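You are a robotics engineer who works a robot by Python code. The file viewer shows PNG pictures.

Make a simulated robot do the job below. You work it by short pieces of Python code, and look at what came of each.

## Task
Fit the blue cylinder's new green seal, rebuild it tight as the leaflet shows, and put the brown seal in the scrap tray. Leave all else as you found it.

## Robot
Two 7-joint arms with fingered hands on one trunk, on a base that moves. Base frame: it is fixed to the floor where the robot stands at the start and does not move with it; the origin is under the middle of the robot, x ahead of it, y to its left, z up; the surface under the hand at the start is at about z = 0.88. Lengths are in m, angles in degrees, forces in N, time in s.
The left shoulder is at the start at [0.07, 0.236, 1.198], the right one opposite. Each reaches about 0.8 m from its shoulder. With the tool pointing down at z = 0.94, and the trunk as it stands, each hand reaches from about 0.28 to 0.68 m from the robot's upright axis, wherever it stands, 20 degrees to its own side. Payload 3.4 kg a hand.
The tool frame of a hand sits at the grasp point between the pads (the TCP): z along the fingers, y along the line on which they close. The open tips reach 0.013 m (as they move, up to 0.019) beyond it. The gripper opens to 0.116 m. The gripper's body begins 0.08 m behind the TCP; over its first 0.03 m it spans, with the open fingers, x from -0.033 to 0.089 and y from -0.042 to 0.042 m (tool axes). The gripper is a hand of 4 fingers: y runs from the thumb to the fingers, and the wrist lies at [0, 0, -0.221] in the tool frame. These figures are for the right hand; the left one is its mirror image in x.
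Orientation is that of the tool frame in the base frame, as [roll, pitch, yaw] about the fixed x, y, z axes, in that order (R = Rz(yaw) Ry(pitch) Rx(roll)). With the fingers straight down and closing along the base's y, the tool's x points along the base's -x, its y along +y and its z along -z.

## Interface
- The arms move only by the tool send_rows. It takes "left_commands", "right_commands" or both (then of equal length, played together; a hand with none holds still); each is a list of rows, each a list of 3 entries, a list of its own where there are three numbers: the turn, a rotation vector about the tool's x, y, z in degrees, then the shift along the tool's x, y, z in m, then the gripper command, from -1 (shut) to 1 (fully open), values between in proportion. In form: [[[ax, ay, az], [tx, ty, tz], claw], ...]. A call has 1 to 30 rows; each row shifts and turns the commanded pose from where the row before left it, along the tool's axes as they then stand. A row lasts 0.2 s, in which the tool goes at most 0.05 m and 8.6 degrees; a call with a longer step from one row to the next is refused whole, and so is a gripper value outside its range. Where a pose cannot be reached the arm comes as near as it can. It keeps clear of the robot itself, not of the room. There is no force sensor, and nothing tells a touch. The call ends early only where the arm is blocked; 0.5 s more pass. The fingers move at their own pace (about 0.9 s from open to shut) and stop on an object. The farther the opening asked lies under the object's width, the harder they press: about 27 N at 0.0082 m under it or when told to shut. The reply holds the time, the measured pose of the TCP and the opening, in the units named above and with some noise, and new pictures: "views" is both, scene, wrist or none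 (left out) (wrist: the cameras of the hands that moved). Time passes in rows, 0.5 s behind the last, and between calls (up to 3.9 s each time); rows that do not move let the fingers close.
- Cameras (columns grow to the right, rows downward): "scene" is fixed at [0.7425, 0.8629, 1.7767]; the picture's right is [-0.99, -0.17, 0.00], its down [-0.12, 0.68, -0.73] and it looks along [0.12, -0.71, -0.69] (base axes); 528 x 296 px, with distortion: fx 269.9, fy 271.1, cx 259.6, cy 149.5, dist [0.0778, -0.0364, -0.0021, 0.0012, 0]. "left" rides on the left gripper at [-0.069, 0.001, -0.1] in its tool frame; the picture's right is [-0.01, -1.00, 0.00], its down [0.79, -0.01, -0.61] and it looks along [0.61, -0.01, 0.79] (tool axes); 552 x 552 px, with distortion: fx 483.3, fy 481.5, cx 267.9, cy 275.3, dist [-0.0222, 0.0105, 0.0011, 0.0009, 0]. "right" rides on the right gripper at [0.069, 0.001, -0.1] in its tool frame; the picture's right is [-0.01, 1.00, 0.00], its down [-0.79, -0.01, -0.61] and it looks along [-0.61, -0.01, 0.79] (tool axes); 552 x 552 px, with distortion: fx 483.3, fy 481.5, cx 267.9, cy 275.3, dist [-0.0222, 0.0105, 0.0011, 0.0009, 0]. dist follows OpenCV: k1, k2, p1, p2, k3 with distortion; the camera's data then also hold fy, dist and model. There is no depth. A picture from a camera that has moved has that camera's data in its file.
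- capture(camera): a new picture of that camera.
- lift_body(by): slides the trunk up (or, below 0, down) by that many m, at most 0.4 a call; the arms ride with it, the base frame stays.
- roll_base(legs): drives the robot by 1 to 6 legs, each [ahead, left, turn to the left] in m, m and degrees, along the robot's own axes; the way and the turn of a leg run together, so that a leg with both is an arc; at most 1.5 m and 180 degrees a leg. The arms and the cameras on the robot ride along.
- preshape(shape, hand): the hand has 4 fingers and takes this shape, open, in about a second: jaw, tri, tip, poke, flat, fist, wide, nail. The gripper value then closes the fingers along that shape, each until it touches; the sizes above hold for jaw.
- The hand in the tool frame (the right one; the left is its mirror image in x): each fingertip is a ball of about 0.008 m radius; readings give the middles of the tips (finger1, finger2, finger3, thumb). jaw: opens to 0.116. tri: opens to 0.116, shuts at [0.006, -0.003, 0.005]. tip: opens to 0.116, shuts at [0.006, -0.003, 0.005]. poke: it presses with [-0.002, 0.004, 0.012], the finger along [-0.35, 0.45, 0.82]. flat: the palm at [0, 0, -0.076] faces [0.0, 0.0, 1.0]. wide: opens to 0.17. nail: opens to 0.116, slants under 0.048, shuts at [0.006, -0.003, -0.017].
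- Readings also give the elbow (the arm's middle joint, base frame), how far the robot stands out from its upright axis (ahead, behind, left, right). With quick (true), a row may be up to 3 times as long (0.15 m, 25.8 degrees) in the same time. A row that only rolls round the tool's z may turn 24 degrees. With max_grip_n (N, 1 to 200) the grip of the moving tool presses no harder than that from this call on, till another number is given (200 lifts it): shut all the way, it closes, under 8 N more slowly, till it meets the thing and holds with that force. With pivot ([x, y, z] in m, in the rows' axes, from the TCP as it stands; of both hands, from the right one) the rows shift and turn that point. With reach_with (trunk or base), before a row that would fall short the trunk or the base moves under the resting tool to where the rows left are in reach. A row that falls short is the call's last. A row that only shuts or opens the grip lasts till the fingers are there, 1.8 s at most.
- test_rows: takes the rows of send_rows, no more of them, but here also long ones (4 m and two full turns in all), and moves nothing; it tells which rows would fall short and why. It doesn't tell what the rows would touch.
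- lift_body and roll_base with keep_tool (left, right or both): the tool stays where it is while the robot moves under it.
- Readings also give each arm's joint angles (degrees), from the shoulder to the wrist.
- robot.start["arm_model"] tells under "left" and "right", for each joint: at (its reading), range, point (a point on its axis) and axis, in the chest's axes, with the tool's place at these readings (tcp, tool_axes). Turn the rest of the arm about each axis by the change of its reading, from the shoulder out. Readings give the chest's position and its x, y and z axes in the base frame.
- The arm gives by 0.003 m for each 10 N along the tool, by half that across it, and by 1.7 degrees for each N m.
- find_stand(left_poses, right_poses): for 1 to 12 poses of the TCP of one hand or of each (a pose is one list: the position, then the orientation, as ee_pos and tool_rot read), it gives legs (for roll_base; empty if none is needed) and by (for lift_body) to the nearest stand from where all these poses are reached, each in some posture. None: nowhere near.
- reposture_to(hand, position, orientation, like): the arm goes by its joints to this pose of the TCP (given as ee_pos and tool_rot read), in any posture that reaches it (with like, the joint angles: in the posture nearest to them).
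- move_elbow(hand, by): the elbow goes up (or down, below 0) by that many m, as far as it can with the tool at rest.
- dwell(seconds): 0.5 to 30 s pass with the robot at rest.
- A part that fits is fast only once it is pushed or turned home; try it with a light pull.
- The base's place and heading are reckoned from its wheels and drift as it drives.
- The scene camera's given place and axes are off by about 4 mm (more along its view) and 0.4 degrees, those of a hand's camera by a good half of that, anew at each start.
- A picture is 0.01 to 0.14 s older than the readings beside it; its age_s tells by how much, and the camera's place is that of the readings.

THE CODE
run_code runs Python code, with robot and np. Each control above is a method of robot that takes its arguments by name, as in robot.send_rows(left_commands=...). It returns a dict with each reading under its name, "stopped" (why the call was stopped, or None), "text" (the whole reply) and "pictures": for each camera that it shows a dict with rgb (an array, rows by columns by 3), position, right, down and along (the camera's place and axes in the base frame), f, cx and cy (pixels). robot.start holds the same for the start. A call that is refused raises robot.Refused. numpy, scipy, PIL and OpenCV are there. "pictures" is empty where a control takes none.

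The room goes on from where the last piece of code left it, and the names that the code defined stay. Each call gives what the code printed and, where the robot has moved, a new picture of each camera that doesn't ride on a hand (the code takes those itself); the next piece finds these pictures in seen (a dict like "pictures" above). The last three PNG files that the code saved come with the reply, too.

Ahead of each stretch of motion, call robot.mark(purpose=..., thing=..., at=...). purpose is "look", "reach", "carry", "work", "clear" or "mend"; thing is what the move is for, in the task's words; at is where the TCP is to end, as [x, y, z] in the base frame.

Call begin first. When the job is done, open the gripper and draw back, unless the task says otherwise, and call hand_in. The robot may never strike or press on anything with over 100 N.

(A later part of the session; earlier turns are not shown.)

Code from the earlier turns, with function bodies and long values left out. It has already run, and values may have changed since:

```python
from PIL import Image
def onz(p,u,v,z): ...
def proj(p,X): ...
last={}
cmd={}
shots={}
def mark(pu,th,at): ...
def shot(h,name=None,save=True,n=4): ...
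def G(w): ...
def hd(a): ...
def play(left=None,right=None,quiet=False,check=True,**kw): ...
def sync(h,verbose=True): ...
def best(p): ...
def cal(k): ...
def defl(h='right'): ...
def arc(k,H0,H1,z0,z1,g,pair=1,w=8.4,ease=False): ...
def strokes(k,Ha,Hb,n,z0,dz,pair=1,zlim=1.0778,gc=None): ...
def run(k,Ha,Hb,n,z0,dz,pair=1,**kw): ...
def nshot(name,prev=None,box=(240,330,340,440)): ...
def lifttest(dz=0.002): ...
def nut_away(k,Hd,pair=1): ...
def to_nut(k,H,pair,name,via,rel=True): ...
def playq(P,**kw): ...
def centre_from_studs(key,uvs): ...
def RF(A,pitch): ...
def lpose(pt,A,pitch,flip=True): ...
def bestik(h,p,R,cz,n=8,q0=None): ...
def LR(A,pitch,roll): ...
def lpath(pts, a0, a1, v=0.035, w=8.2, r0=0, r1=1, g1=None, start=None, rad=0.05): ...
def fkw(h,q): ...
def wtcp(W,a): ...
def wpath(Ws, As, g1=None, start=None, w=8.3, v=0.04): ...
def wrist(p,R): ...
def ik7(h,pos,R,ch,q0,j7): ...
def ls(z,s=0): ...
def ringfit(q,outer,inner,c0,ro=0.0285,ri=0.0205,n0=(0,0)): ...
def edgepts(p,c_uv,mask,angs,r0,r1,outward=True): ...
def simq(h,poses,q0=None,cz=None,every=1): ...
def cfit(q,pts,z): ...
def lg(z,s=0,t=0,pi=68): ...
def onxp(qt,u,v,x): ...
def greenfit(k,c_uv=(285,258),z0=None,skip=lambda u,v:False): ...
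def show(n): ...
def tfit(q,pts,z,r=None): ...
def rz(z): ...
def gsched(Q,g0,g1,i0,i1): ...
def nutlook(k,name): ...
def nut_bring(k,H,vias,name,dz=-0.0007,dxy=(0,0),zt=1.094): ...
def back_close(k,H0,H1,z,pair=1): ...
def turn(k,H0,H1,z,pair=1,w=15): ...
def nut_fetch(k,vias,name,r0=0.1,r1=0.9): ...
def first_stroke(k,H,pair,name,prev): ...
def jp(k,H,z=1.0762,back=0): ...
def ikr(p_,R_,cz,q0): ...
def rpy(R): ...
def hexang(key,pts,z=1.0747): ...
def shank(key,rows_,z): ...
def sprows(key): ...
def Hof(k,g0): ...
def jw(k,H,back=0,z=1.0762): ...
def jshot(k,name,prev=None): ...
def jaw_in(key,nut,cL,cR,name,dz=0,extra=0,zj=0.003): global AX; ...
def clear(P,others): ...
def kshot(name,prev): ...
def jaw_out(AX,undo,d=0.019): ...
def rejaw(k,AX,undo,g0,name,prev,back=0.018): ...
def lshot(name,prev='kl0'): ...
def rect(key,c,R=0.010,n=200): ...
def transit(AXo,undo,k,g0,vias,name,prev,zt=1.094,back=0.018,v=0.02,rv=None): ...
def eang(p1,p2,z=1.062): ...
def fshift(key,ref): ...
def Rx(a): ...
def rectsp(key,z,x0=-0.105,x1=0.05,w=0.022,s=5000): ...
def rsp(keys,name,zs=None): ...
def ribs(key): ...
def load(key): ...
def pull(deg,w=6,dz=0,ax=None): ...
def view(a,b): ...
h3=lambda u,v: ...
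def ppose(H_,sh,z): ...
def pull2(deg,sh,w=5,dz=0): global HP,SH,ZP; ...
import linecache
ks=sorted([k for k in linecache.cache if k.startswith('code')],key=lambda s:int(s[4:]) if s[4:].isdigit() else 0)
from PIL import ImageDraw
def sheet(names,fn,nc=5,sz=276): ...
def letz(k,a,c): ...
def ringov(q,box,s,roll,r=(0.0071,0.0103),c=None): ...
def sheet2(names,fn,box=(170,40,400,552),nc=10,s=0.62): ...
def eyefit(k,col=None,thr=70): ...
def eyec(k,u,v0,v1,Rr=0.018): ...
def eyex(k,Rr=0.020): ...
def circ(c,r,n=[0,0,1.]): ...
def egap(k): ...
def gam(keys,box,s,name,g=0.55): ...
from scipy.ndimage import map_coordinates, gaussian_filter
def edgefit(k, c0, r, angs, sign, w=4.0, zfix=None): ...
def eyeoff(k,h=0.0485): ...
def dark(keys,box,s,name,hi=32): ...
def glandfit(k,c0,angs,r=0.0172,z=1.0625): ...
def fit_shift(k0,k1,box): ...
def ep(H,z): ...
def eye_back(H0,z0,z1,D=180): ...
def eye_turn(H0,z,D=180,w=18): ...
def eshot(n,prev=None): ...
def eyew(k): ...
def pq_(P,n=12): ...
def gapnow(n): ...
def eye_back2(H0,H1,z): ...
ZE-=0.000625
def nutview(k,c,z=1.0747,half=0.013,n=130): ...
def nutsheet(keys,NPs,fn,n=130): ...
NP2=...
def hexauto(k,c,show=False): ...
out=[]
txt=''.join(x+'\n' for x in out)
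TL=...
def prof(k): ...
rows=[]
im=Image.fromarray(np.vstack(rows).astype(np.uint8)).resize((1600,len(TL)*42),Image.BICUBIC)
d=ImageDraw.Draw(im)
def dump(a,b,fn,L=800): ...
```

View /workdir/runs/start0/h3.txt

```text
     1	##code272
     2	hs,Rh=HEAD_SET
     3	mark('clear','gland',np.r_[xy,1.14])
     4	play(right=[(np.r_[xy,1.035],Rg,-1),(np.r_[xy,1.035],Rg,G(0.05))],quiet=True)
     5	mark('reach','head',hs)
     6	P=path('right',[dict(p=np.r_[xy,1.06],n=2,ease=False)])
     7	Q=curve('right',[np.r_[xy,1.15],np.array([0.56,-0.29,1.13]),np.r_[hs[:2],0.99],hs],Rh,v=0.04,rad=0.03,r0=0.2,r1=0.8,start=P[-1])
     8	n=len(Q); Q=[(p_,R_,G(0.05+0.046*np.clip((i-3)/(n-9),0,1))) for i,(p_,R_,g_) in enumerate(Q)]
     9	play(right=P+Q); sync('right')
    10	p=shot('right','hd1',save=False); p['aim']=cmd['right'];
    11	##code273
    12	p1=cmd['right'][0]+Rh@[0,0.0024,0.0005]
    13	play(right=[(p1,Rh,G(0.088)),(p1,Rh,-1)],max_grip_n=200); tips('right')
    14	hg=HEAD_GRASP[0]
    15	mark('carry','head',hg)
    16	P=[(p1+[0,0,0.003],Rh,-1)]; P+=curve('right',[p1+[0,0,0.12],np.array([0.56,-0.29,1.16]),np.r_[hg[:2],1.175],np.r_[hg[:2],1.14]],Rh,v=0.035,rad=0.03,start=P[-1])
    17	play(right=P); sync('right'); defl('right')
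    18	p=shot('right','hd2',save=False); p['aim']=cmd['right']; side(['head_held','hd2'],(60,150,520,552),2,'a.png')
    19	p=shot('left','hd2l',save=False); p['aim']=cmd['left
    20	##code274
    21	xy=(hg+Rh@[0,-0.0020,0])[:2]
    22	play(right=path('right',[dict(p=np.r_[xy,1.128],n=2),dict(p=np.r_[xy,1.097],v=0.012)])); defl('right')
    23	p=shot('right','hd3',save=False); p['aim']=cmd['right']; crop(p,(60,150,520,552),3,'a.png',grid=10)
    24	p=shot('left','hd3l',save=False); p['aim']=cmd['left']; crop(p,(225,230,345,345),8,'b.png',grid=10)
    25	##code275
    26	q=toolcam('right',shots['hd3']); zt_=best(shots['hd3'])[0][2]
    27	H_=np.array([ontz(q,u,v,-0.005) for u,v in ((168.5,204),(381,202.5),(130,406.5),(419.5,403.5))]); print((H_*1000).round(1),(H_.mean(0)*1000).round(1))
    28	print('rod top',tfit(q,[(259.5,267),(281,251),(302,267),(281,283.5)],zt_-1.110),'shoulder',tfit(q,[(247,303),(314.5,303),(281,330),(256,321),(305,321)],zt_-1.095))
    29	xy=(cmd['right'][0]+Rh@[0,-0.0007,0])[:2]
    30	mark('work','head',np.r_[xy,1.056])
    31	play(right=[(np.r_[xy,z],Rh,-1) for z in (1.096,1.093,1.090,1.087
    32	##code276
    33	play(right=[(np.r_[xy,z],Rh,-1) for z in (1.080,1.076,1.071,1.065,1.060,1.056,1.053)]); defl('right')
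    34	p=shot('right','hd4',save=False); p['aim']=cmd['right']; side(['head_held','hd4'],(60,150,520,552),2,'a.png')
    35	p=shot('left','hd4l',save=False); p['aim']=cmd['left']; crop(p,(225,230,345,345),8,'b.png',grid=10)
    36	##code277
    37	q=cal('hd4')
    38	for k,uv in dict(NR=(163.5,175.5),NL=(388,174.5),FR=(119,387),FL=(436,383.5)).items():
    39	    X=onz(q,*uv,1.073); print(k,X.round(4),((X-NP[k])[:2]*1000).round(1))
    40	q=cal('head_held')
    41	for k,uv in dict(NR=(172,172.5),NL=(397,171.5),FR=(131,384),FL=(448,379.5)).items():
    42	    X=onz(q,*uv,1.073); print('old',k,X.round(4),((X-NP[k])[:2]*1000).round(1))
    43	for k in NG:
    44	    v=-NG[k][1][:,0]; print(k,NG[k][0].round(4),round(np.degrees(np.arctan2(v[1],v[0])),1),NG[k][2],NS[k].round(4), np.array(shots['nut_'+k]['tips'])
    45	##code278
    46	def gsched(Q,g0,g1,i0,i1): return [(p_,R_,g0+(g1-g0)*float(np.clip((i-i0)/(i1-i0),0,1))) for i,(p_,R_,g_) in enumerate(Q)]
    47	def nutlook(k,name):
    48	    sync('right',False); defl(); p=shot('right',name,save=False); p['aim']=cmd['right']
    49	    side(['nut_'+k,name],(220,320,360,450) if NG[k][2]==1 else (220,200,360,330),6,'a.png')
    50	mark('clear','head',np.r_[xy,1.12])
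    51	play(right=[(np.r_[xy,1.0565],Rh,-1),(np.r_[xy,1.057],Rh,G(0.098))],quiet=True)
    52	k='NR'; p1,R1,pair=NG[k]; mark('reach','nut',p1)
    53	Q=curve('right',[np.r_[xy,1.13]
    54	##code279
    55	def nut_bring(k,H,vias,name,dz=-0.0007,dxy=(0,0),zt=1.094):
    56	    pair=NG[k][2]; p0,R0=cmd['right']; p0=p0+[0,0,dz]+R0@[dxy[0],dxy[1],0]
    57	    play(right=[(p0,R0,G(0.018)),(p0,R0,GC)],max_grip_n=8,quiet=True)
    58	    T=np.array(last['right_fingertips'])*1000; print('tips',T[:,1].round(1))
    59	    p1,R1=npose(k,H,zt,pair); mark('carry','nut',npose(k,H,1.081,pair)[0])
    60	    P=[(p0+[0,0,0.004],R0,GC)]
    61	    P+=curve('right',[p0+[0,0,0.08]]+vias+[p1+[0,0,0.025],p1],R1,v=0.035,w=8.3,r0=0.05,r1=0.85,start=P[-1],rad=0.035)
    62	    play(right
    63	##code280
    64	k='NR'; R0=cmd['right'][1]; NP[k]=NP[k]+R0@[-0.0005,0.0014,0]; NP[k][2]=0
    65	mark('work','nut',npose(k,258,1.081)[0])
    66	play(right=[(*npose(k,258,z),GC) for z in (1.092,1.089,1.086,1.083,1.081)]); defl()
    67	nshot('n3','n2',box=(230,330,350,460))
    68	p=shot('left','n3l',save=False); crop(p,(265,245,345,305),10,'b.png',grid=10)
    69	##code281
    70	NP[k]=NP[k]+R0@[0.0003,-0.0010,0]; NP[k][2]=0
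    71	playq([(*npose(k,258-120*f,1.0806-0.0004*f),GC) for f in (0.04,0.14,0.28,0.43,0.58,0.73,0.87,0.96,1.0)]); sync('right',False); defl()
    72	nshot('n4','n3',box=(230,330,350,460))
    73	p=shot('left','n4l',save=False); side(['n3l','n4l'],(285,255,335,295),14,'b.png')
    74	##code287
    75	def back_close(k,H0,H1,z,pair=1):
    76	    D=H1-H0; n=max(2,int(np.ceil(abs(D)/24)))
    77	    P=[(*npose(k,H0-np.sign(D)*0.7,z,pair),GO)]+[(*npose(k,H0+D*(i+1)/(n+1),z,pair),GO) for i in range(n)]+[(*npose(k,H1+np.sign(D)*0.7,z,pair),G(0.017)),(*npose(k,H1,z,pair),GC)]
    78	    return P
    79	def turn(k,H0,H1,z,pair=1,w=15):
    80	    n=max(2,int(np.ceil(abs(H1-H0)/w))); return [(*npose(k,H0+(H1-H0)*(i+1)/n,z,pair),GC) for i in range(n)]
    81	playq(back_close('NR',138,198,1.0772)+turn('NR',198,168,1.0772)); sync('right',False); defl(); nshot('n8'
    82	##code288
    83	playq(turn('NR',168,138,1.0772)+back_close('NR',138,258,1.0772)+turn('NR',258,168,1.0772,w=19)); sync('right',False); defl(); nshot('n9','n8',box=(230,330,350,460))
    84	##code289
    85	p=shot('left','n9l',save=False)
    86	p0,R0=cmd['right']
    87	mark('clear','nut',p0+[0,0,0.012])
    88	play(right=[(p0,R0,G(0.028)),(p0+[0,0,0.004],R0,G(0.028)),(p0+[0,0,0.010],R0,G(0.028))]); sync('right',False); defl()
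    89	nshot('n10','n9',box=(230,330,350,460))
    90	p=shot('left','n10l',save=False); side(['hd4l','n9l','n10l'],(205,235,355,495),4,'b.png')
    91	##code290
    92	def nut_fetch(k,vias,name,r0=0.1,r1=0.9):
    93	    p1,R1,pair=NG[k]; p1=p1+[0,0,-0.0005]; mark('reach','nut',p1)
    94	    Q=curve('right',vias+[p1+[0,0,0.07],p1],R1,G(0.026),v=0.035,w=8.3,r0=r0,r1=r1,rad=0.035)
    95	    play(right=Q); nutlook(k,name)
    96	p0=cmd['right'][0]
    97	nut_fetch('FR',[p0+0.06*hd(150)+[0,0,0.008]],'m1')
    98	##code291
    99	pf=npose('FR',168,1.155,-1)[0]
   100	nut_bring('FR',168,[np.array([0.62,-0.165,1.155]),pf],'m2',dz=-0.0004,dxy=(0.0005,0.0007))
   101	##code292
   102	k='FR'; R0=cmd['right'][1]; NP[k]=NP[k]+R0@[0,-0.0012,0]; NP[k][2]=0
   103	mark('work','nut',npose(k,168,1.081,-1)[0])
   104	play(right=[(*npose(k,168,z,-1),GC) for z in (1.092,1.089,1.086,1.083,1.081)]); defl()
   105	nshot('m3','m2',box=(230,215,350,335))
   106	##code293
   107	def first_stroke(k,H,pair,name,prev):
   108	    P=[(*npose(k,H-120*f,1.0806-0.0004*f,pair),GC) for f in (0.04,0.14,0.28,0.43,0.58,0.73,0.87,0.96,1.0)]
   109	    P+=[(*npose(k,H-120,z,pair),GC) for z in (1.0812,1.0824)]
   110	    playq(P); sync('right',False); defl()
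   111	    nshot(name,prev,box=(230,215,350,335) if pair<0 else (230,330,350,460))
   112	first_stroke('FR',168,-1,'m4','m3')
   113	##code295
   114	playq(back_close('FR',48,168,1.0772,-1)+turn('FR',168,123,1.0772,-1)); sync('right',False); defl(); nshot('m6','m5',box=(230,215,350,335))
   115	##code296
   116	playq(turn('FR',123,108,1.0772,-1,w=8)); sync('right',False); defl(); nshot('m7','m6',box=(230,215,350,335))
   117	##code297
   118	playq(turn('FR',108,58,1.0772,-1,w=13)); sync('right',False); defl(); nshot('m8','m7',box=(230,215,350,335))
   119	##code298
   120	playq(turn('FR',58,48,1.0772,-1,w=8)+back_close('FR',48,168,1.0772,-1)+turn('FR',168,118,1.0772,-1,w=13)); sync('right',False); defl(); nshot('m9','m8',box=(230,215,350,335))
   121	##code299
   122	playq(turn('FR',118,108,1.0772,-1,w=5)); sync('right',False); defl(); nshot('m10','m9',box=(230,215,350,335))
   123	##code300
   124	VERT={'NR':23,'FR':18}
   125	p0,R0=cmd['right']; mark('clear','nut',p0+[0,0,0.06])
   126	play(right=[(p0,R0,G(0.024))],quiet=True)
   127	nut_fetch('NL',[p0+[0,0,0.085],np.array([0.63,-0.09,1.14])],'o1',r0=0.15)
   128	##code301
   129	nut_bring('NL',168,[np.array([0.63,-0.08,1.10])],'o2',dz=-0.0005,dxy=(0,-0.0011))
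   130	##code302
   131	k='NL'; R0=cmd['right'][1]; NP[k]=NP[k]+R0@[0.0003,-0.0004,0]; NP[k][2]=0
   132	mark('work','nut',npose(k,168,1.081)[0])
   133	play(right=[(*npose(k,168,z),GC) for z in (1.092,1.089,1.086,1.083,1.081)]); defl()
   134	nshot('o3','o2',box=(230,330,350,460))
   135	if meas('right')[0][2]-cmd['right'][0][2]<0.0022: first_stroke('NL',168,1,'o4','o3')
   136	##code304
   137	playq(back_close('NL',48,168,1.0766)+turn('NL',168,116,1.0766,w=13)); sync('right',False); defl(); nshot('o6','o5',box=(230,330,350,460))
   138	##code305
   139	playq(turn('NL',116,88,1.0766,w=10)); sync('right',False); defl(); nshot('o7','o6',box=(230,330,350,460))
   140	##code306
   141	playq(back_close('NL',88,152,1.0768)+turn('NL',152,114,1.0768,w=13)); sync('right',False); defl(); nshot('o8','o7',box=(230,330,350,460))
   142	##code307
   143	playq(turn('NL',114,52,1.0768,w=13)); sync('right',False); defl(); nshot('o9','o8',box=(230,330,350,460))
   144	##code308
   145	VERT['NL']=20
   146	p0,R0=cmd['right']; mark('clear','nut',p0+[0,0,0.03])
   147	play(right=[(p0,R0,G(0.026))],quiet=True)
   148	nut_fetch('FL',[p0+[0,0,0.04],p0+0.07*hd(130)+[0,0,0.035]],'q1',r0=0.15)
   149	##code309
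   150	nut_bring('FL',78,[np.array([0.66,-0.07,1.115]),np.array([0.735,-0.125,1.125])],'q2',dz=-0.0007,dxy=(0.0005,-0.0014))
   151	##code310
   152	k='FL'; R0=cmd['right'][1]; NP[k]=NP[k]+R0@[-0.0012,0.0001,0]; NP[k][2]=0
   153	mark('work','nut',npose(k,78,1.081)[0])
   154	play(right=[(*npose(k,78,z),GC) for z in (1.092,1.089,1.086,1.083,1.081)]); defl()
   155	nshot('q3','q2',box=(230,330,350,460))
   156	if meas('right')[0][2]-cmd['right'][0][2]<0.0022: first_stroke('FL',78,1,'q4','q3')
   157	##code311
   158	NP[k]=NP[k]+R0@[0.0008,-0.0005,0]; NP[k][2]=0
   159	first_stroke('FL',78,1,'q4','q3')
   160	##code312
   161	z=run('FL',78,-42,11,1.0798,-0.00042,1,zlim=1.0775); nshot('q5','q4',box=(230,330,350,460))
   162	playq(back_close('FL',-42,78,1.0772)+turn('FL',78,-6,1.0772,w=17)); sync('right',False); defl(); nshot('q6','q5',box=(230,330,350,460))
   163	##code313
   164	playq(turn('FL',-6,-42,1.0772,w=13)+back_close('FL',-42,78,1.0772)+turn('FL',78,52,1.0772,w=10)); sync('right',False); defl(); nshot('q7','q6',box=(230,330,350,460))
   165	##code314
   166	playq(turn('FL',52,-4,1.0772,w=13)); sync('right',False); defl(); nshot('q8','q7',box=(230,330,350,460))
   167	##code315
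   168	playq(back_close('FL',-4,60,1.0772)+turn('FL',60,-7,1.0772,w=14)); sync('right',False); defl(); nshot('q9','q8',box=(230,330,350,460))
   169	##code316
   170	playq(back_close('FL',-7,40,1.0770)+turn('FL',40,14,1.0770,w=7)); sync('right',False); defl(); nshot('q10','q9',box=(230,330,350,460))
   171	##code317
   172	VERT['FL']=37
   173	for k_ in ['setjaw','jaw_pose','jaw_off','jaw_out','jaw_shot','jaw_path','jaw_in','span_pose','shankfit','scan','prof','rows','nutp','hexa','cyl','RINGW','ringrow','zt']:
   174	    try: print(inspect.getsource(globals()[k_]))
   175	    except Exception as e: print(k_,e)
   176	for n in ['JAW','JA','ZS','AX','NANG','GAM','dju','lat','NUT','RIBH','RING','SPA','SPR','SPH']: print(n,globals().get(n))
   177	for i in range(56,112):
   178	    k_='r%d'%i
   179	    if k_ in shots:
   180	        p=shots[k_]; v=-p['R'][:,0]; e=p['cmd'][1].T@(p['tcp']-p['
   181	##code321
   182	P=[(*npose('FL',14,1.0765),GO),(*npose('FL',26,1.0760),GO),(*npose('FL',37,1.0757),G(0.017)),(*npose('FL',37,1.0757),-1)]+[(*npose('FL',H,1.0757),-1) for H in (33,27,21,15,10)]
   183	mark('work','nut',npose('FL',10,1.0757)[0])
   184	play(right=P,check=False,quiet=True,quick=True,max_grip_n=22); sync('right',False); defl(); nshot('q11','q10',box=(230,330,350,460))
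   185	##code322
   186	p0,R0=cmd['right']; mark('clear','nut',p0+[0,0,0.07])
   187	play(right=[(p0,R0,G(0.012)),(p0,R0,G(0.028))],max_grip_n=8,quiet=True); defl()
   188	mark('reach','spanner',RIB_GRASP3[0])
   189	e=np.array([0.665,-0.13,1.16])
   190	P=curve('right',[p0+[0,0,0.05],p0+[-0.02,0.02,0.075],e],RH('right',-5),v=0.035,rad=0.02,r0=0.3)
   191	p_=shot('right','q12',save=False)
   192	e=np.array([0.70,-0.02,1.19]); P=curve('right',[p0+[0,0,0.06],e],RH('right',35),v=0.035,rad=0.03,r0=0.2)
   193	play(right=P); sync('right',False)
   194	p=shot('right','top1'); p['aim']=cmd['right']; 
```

```python
def hexat(k,uv):
    p=shots[k]
    if 'aim' not in p: p['aim']=p['cmd']
    c=onz(cal(k),*uv,1.0747); n=160; half=0.013; im=nutview(k,c,n=n,half=half)
    return im,c
names=['r75','r76','r77','r78','r79','r80','r82','r83','r85','r104','r105','k2','k3','k5','k6','k7','k8','k9','k10','k12','k13','k14','k15','k16','k17','k19','k20','k32','k33','k34','k35','k36','k37','k38','k39','k40','k41','k42','k54','k55','k56','k57']
oldNP={'NR':np.array([0.666,-0.2170,0]),'FR':np.array([0.7172,-0.2420,0]),'NL':np.array([0.6921,-0.1635,0]),'FL':np.array([0.7435,-0.190,0])}
W=Image.new('RGB',(11*160,4*175)); d=ImageDraw.Draw(W)
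for i,k in enumerate(names):
    p=shots[k]
    if 'aim' not in p: p['aim']=p['cmd']
    t,R=best(p); H_=np.degrees(np.arctan2(-R[1,0],-R[0,0])); j=t+R@np.array([-0.090,0.003,0])
    cand=[v for v in list(oldNP.values())+list(NP2.values())]; c=min(cand,key=lambda v:np.linalg.norm((v-j)[:2]))
    im=nutview(k,c,n=160); L_=load(k)
    W.paste(Image.fromarray(im),((i%11)*160,(i//11)*175+15)); d.text(((i%11)*160+2,(i//11)*175+2),'%s H%.1f L%d'%(k,H_,L_[0]),fill='yellow')
    print(k,'H %.1f'%H_,'load',L_[0],'hex',hexauto(k,c))
W.save('a.png')
```

```text
r75 H 47.6 load -330 hex (np.float64(3.4), np.float64(0.41))
r76 H 53.4 load -1287 hex (np.float64(4.6), np.float64(0.45))
r77 H 59.5 load -2420 hex (np.float64(8.4), np.float64(0.38))
r78 H 64.4 load -2398 hex (np.float64(14.0), np.float64(0.38))
r79 H 69.4 load -2112 hex (np.float64(17.8), np.float64(0.47))
r80 H 111.4 load 44 hex (np.float64(4.9), np.float64(0.48))
r82 H 47.4 load 66 hex (np.float64(4.4), np.float64(0.34))
r83 H 92.5 load -671 hex (np.float64(45.4), np.float64(0.5))
r85 H -12.7 load -99 hex (np.float64(2.8), np.float64(0.43))
r104 H -72.7 load 22 hex (np.float64(2.7), np.float64(0.43))
r105 H -44.3 load -1837 hex (np.float64(27.7), np.float64(0.52))
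k2 H 26.6 load 22 hex (np.float64(40.9), np.float64(0.51))
k3 H -2.8 load 418 hex (np.float64(15.3), np.float64(0.51))
k5 H 60.4 load -33 hex (np.float64(15.9), np.float64(0.48))
k6 H 38.5 load 737 hex (np.float64(57.9), np.float64(0.44))
k7 H 26.5 load 1056 hex (np.float64(46.6), np.float64(0.53))
k8 H 16.5 load 1276 hex (np.float64(37.7), np.float64(0.45))
k9 H 6.5 load 1232 hex (np.float64(28.6), np.float64(0.44))
k10 H -2.9 load 1287 hex (np.float64(19.5), np.float64(0.52))
k12 H 65.0 load -341 hex (np.float64(20.8), np.float64(0.5))
k13 H 43.2 load 1683 hex (np.float64(4.0), np.float64(0.35))
k14 H 35.3 load 1881 hex (np.float64(57.7), np.float64(0.46))
k15 H 27.2 load 1793 hex (np.float64(50.1), np.float64(0.36))
k16 H 19.3 load 1958 hex (np.float64(42.2), np.float64(0.51))
k17 H 9.3 load 2233 hex (np.float64(33.4), np.float64(0.43))
k19 H 4.7 load -132 hex (np.float64(17.4), np.float64(0.43))
k20 H -74.8 load 4851 hex (np.float64(8.6), np.float64(0.18))
k32 H 61.2 load 11 hex (np.float64(18.8), np.float64(0.51))
k33 H 26.0 load 33 hex (np.float64(43.5), np.float64(0.4))
k34 H 8.3 load 88 hex (np.float64(29.4), np.float64(0.38))
k35 H -9.8 load 363 hex (np.float64(10.2), np.float64(0.47))
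k36 H -27.9 load 836 hex (np.float64(54.0), np.float64(0.52))
k37 H -37.9 load 1320 hex (np.float64(45.0), np.float64(0.56))
k38 H -47.8 load 1419 hex (np.float64(35.4), np.float64(0.57))
k39 H -57.7 load 1683 hex (np.float64(26.5), np.float64(0.53))
k40 H -66.7 load 2112 hex (np.float64(18.1), np.float64(0.45))
k41 H -75.8 load 2882 hex (np.float64(8.4), np.float64(0.41))
k42 H -79.7 load 2992 hex (np.float64(5.5), np.float64(0.42))
k54 H -61.5 load 0 hex (np.float64(15.1), np.float64(0.42))
k55 H -74.4 load 2893 hex (np.float64(11.3), np.float64(0.38))
k56 H -74.4 load 3883 hex (np.float64(11.1), np.float64(0.4))
k57 H -68.9 load 1133 hex (np.float64(11.9), np.float64(0.39))
at 1398 s; pictures: a.png
```

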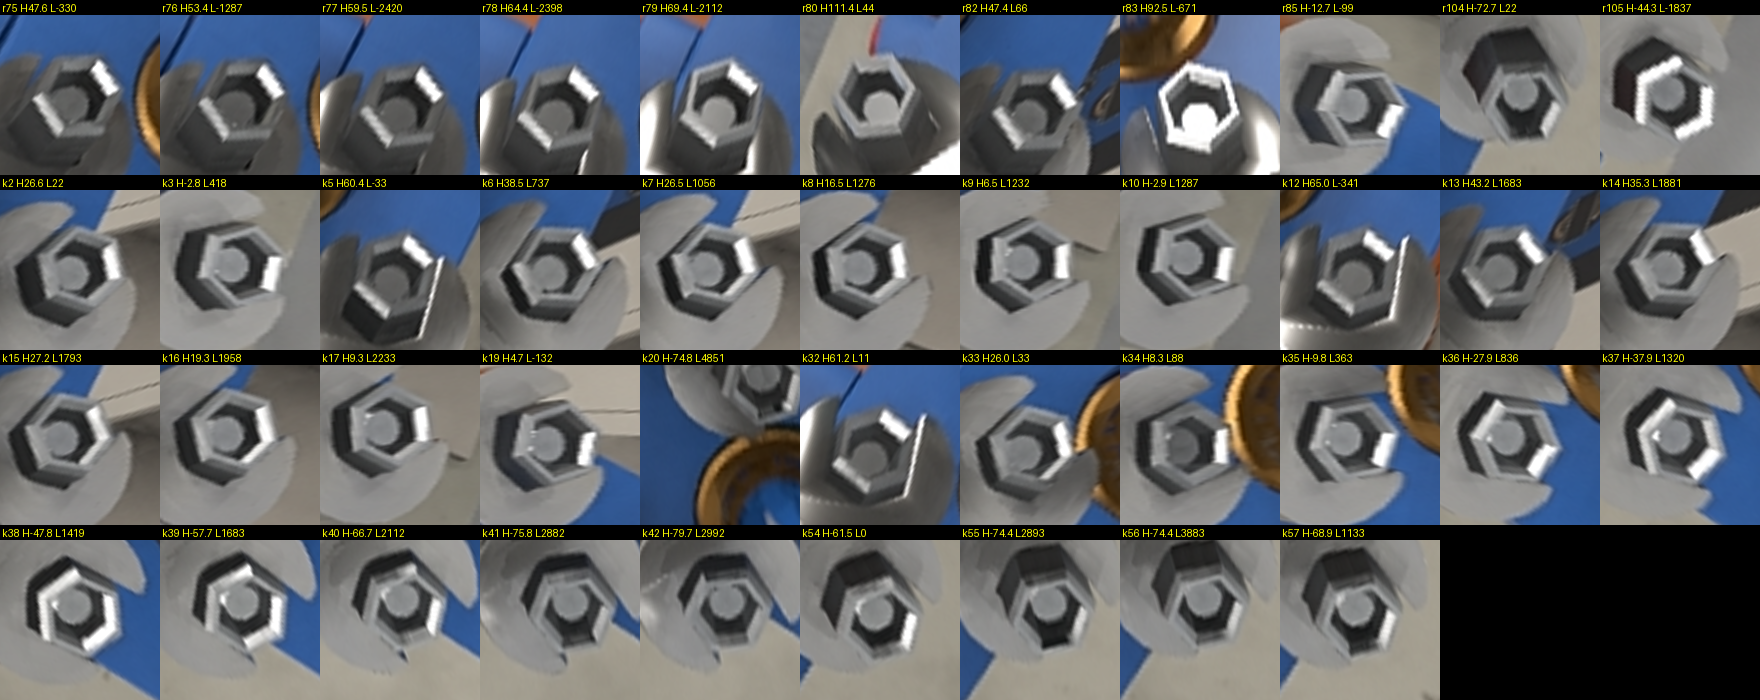

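```python
import linecache
ks=sorted([int(k[4:]) for k in linecache.cache if k.startswith('code') and k[4:].isdigit()])
pl=shot('left','el24'); pl['aim']=cmd['left']
pr=shot('right','er24'); pr['aim']=cmd['right']
ps=shot('scene','sc24')
print(last['text'])
```

```text
time_s: 1398.0
left_ee_pos: [0.7039, -0.1911, 1.1079]
left_tool_rot: [-171.8, -89.9, -84.3]
left_grip_width: 0.0292
left_shape: tri
left_fingertips: [[-0.0194, 0.0227, 0.0055], [0.0191, 0.0232, 0.0039], [0.0192, -0.0236, 0.0052], [-0.0192, -0.0224, 0.0053]]
left_joint angles: [37.2, 12.8, -56.2, 88.7, -140.7, 9.8, 88.1]
left_elbow: [0.5577, 0.3152, 1.0809]
right_ee_pos: [0.6878, -0.1891, 1.1962]
right_tool_rot: [-179.8, 0.5, -18.0]
right_grip_width: 0.0155
right_shape: tri
right_fingertips: [[0.0188, 0.0111, 0.0034], [-0.0189, 0.0048, -0.0001], [-0.0187, -0.0049, 0.0008], [0.0192, -0.0138, 0.0035]]
right_joint angles: [103.8, 27.9, -87.5, 71.6, 99.1, -102.3, 132.1]
right_elbow: [0.4022, -0.2821, 1.3514]
left joints allow a turn about the tool's z of: [290.0, -100.0]
trunk travel left (down, up): [-0.794, 0.146]
robot x, y, heading: [0.2262, 0.1475, -20.5]
stands out: [0.648, 0.263, 0.344, 0.406]
chest position: [0.2313, 0.1459, 1.2886]
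chest axes: [[0.9341, -0.3569, -0.0042], [0.3569, 0.9341, 0.0007], [0.0037, -0.0022, 1.0]]
at 1398 s; pictures: el24.png, er24.png, sc24.png
```

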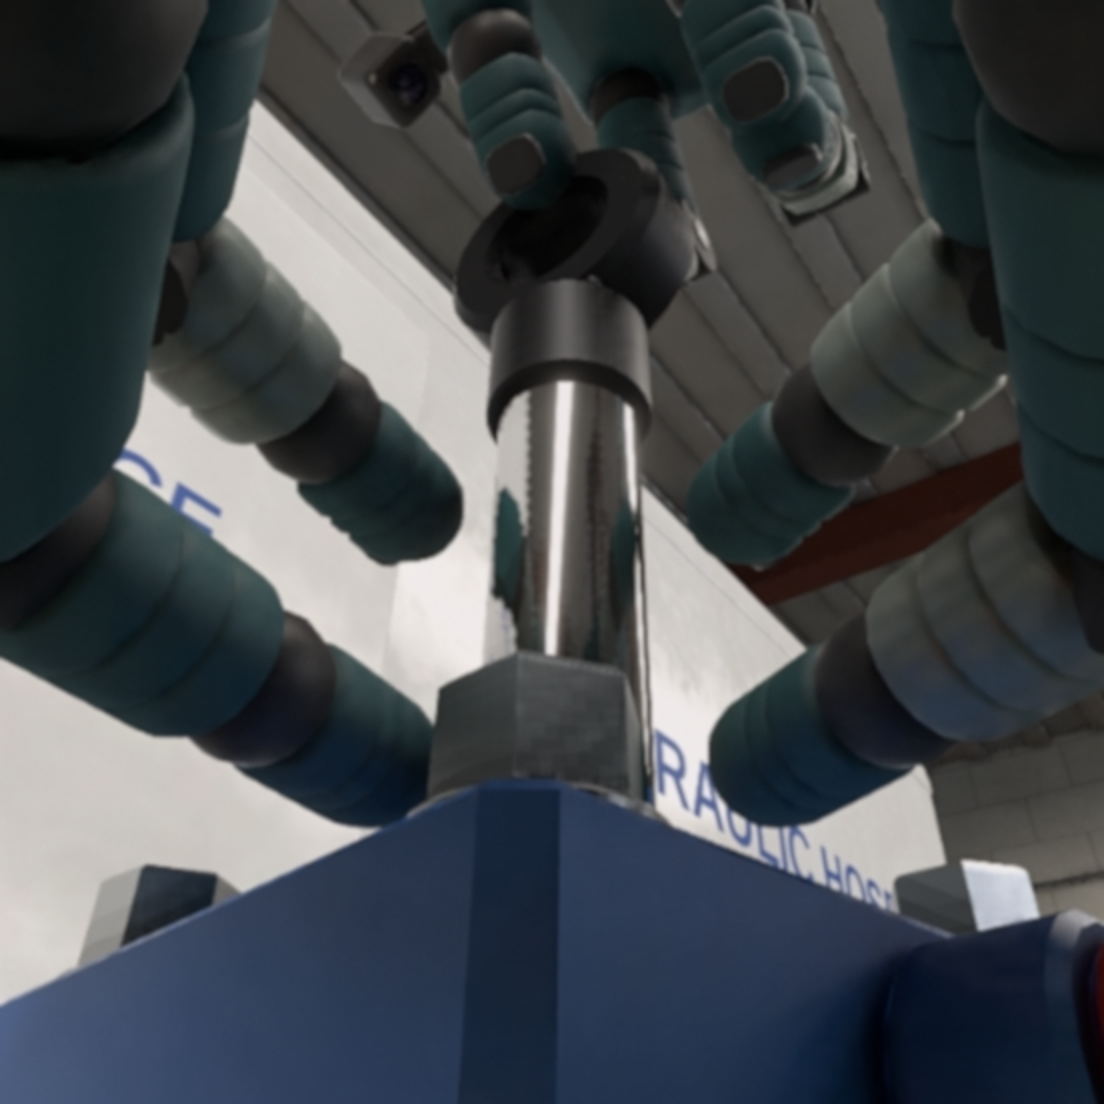

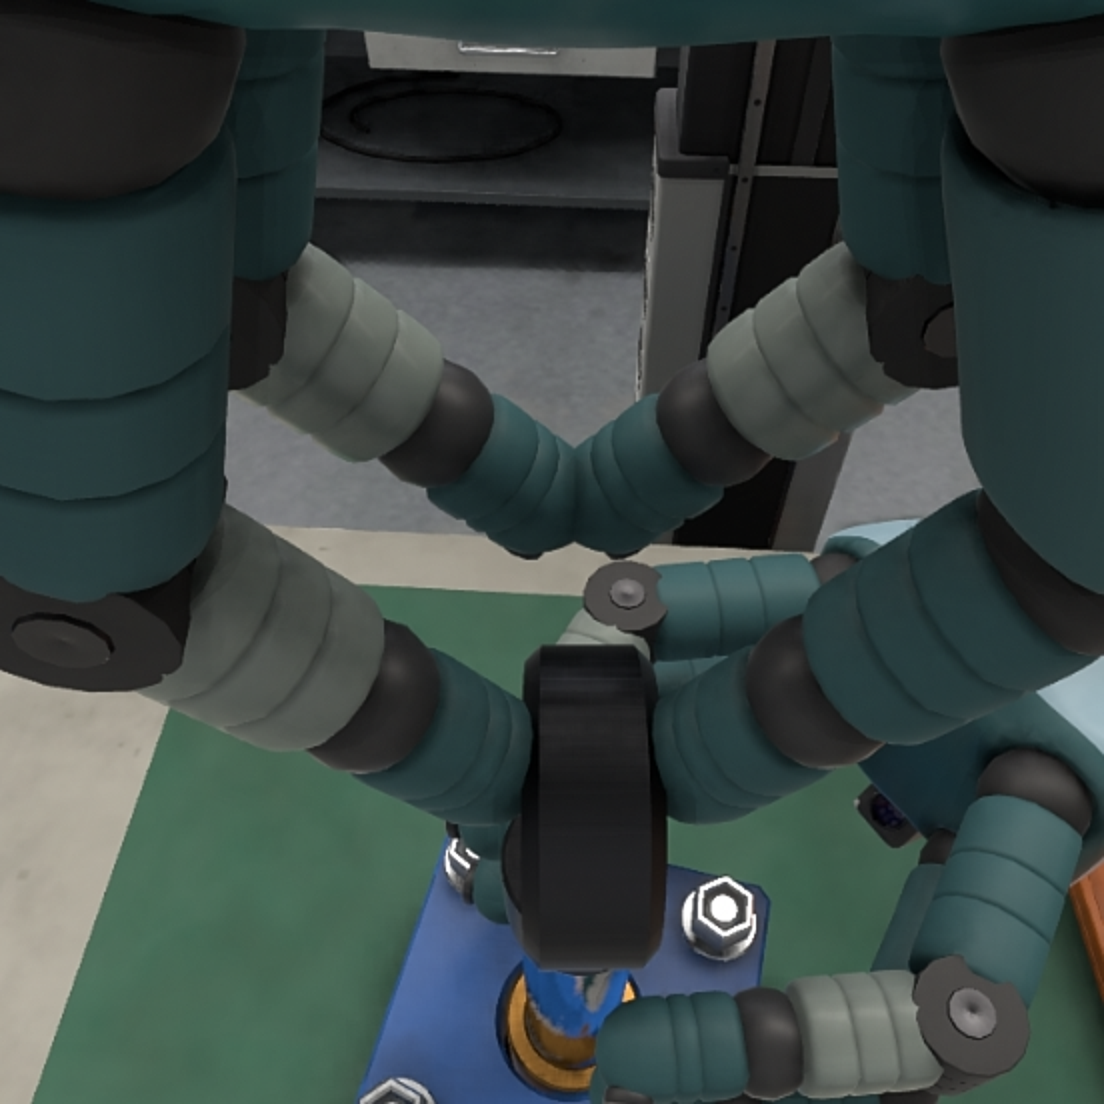

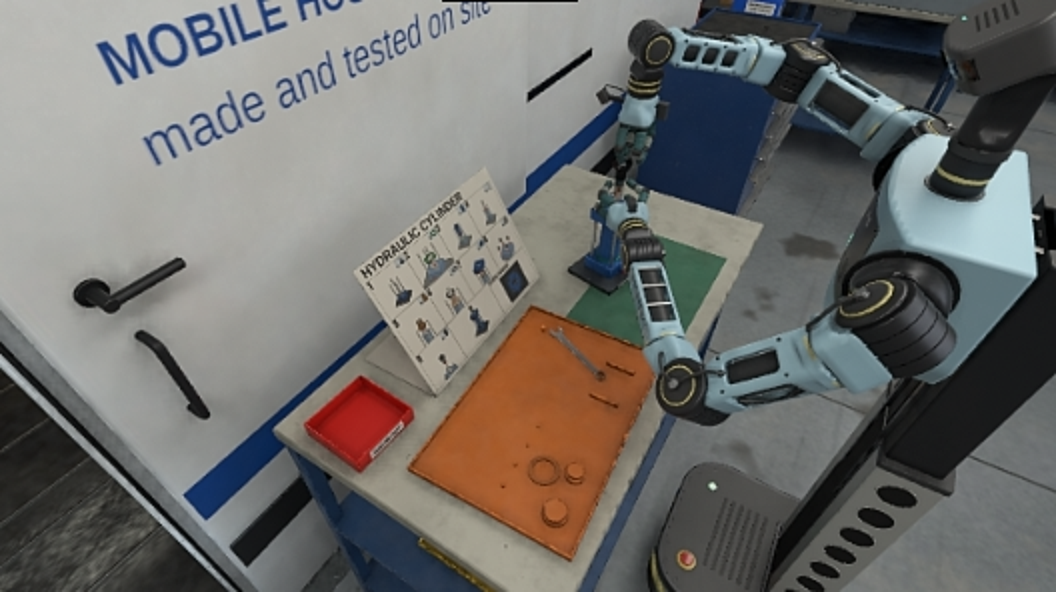

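```python
for k in ['l6','l7','l8','l9','l10','el14','el15','el16','el17','el18','el19','el20','el21a','el21','el22','el23','el24']:
    try: print(k,[float(x) for x in egap(k)])
    except Exception as e: print(k,e)
gam(['l6','l7','el20','el21','el22','el24'],(225,60,345,260),2,'a.png')
gam(['er20','er21a','er21','er22','er24'],(220,290,360,520),2,'b.png',g=0.6)
```

```text
l6 [174.6, 163.5, 11.1]
l7 [169.8, 159.1, 10.6]
l8 [170.7, 158.1, 12.6]
l9 [169.9, 156.3, 13.6]
l10 [166.4, 154.3, 12.2]
el14 [168.4, 149.0, 19.4]
el15 [169.1, 150.0, 19.1]
el16 [168.7, 150.7, 18.0]
el17 [167.8, 151.1, 16.6]
el18 [167.2, 151.7, 15.5]
el19 [167.6, 153.2, 14.4]
el20 [166.3, 153.5, 12.8]
el21a [165.2, 152.6, 12.7]
el21 [156.1, 144.7, 11.4]
el22 [126.9, 114.9, 12.0]
el23 [190.1, 179.2, 11.0]
el24 [190.2, 179.2, 11.0]
at 1398 s; pictures: a.png, b.png
```

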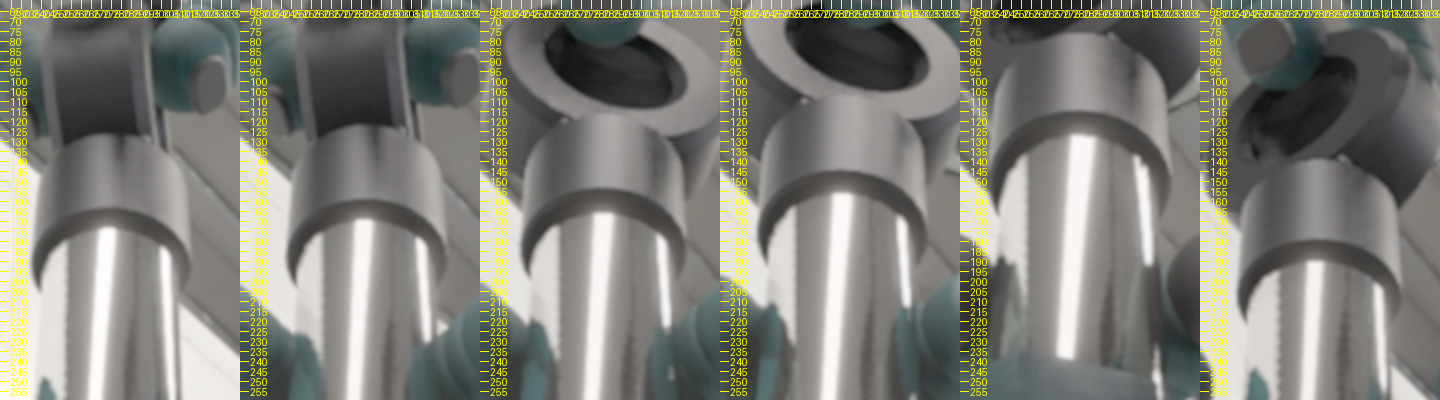

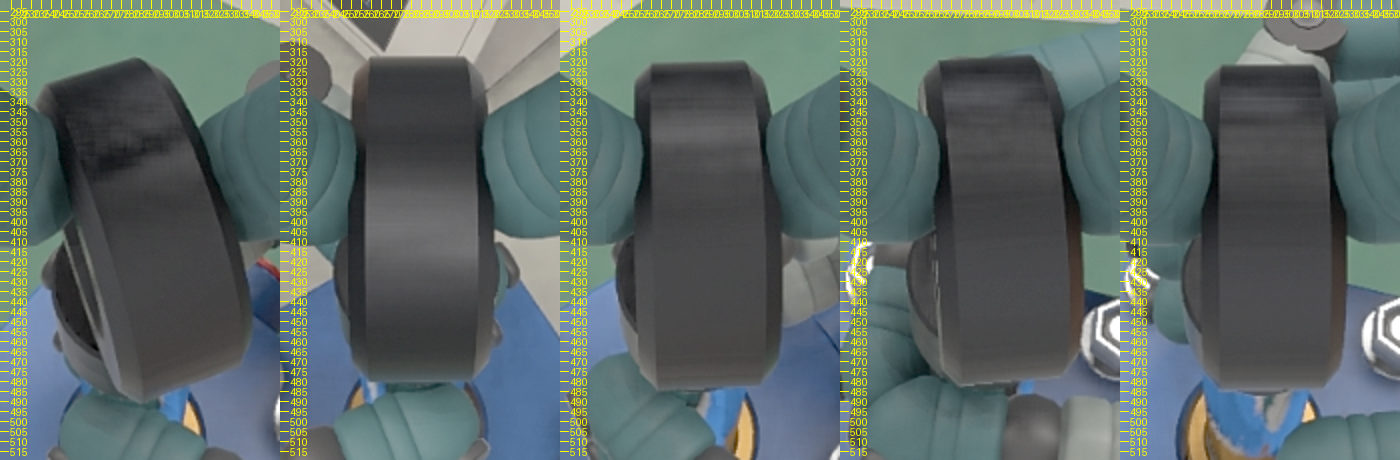

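```python
l0,RL0=cmd['left']
mark('work','rod eye: tighten it on the rod',ep(-222,ZE)[0])
play(left=[(l0,RL0,G(0.02)),(l0,RL0,-1.0)],max_grip_n=200,quiet=True)
pl=shot('left','el25',n=5,save=False); pl['aim']=cmd['left']; defl('left')
ZE=cmd['right'][0][2]
play(right=eye_turn(-198,ZE,D=26,w=6),max_grip_n=200,quiet=True); eshot(26,25) if False else None
shots['er25']=shots['er24']; eshot(26,25); print(last['right_joint angles'],egap('el25'))
gam(['r25','r26','r28','r29','er26'],(220,290,360,520),2,'b.png',g=0.6)
```

```text
tool-frame err mm [-2.  -0.1  0.5] deg [ 0.  -0.2 -0. ] tips y [14.0, 14.1, -14.9, -14.7] z [4.5, 3.4, 3.6, 3.0]
gap [187.5, 176.8, 10.7]
  tool-frame err mm [-0.2  0.6  1.6] deg [ 0.1 -0.3 -0.6] tips y [10.9, 4.8, -4.9, -14.0] z [4.1, -0.1, 0.8, 2.8]
  tool-frame err mm [-0.8  1.3  1.4] deg [-0.4 -0.1 -0. ] tips y [13.5, 14.4, -14.9, -14.7] z [3.0, 3.2, 3.6, 3.0]
[104.9, 26.7, -89.0, 71.1, 100.3, -101.3, 157.9] (np.float64(188.4), np.float64(178.0), np.float64(10.4))
at 1401 s; pictures: scene, a.png, b.png
```

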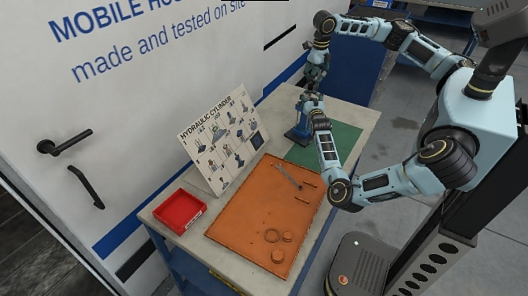

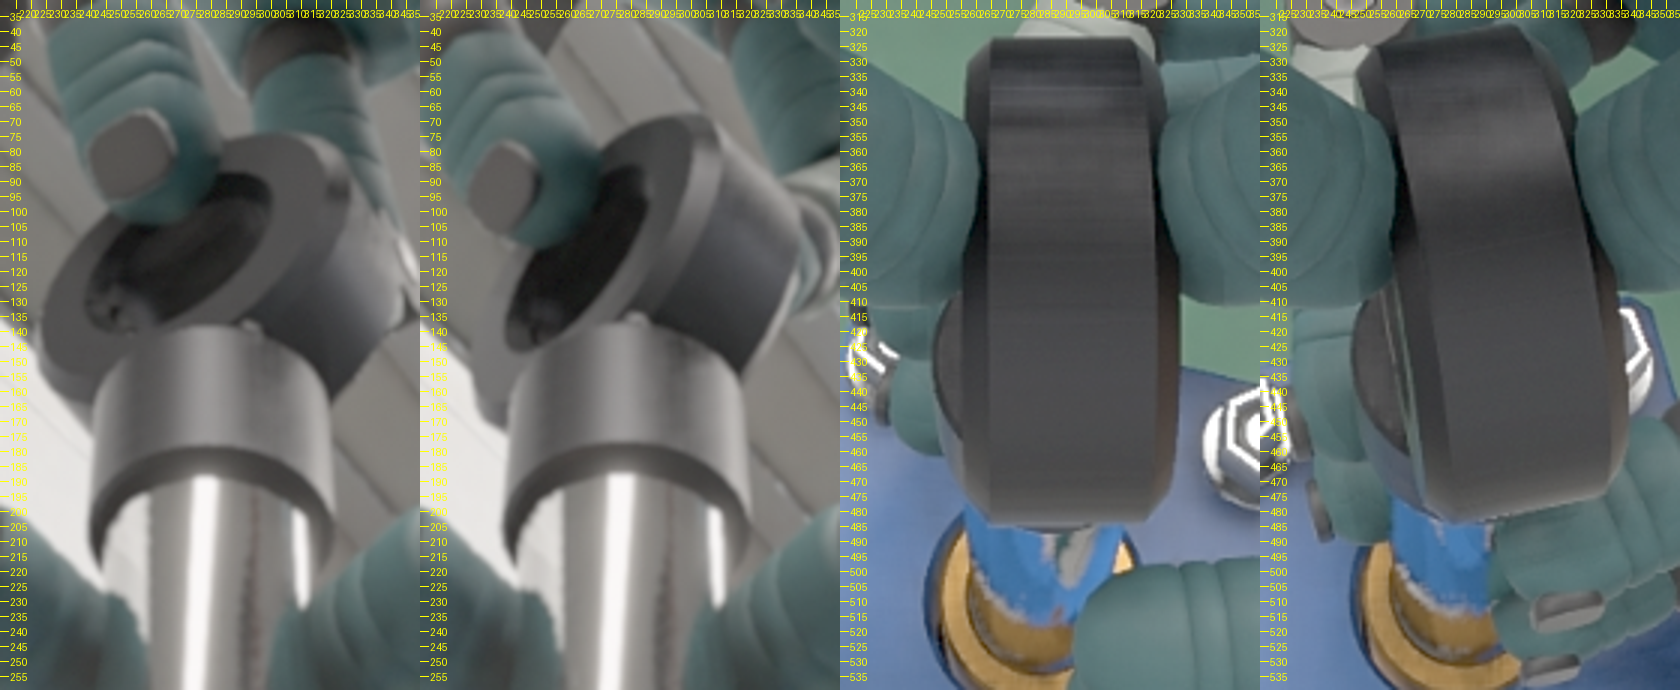

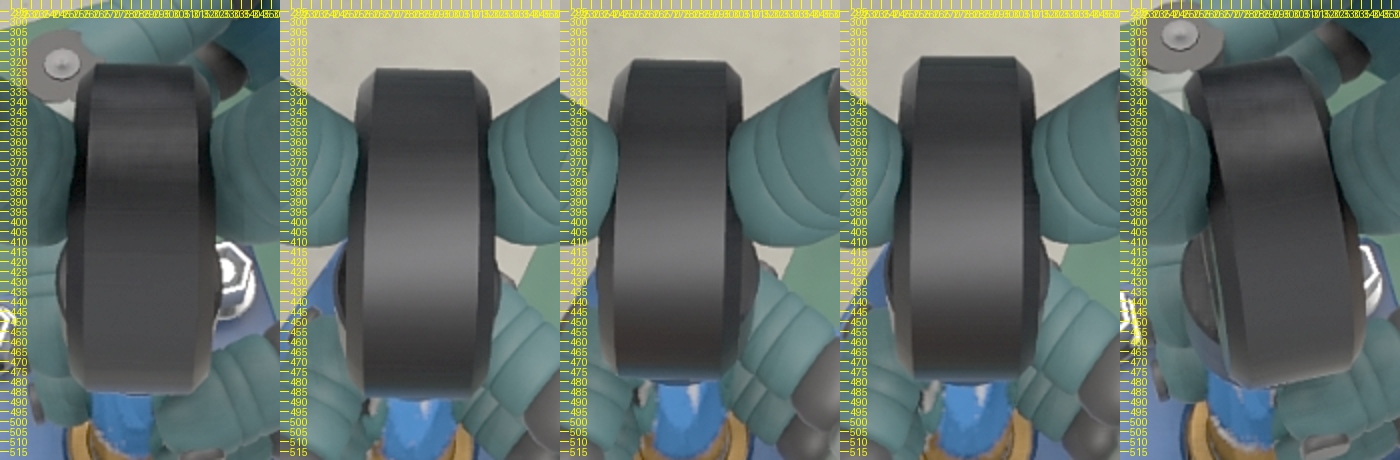

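```python
HE=-33
pq_(eye_back2(-224,HE,ZE),200); sync('right',False)
pr=shot('right','er27',n=3,save=False); pr['aim']=cmd['right']; pl=shot('left','el27',n=4,save=False); pl['aim']=cmd['left']; defl()
play(right=eye_turn(HE,ZE,D=42,w=7),max_grip_n=200,quiet=True); eshot(28,27); print(egap('el27'))
```

```text
tool-frame err mm [ 0.1 -2.2  2.8] deg [-0.1  0.1  0.3] tips y [18.0, 7.9, -7.2, -17.1] z [5.4, 5.1, 5.2, 5.5]
gap [-149.2, 176.0, -325.2]
  tool-frame err mm [-1.3  0.5  1. ] deg [ 0.   0.1 -0.5] tips y [14.7, 4.7, -3.3, -11.0] z [4.1, 4.0, 4.0, 3.1]
  tool-frame err mm [-2.4  0.5  2.7] deg [-0.5 -0.1 -0. ] tips y [12.4, 11.9, -15.5, -16.3] z [3.0, 2.0, 5.3, 4.3]
(np.float64(189.2), np.float64(178.4), np.float64(10.8))
at 1408 s; pictures: scene, a.png
```

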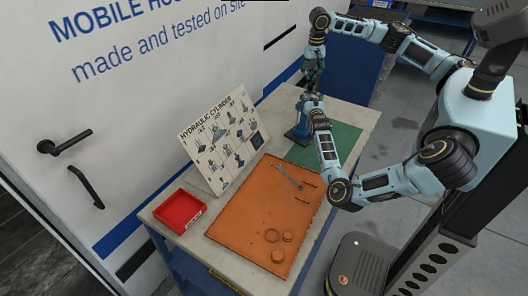

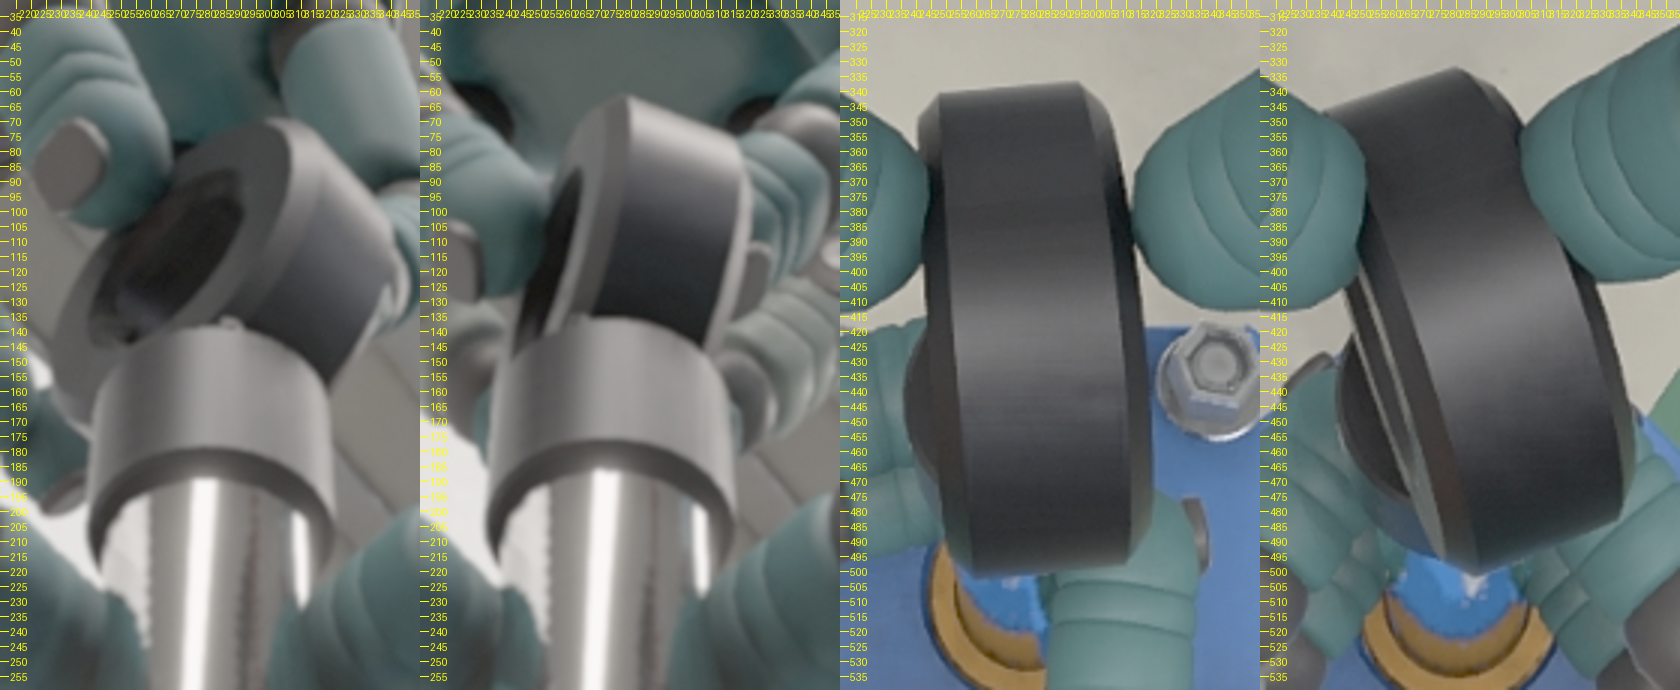

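```python
def egap2(k):
    g=shots[k]['rgb'].astype(float).mean(2)
    # highlight column on the rod
    row=g[205:215].mean(0) if k!='el22' else g[140:150].mean(0)
    u=262+np.argmax(gaussian_filter(row[262:296],1.5))
    u+=2
    c=g[:,u-2:u+3].mean(1); lo=110
    v=lo+np.argmax(c[lo:220]>150); v=v-(c[v]-150)/(c[v]-c[v-1])
    c=g[:,u-6:u+9].mean(1); d=np.gradient(c); a=int(v)-22; w=a+np.argmin(d[a:int(v)-3]); y=-d[w-1:w+2]; w=w+0.5*(y[0]-y[2])/(y[0]-2*y[1]+y[2])
    # collar width for scale
    r=int(w)+8; d=np.gradient(g[r-1:r+2].mean(0)); 
    return u,round(v,2),round(w,2),round(v-w,2)
for k in ['l5','l6','l7','el20','el21','el23','el24','el25','el26','el27','el28']:
    try: print(k,egap2(k),np.round(np.array(shots[k]['tips'])[:,2]*1000,1))
    except Exception as e: print(k,e)
pl=shot('left','el28f',n=8); pr=shot('right','er28f',n=4)
gam(['l6','l7','el27','el28f'],(230,140,335,225),4,'a.png')
```

```text
l5 (np.int64(264), np.float64(192.52), np.float64(167.23), np.float64(25.29)) [5.2 5.4 5.3 4.8]
l6 (np.int64(278), np.float64(173.16), np.float64(163.33), np.float64(9.83)) [4.8 4.9 4.2 5.1]
l7 (np.int64(286), np.float64(169.06), np.float64(159.02), np.float64(10.04)) [4.1 4.  3.9 3.7]
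el20 (np.int64(285), np.float64(165.87), np.float64(153.49), np.float64(12.38)) [3.5 2.3 3.5 3.2]
el21 (np.int64(284), np.float64(155.86), np.float64(144.69), np.float64(11.17)) [3.5 3.  3.1 3.6]
el23 (np.int64(283), np.float64(190.05), np.float64(179.17), np.float64(10.88)) [5.5 3.9 5.2 5.3]
el24 (np.int64(283), np.float64(190.12), np.float64(179.18), np.float64(10.95)) [5.5 3.9 5.2 5.3]
el25 (np.int64(284), np.float64(188.32), np.float64(177.95), np.float64(10.37)) [4.5 3.4 3.6 3. ]
el26 (np.int64(282), np.float64(187.37), np.float64(176.8), np.float64(10.58)) [3.  3.2 3.6 3. ]
el27 (np.int64(284), np.float64(189.14), np.float64(178.41), np.float64(10.74)) [3.  3.2 3.6 3. ]
el28 (np.int64(277), np.float64(186.37), np.float64(175.78), np.float64(10.59)) [3.  2.  5.3 4.3]
at 1408 s; pictures: el28f.png, er28f.png, a.png
```

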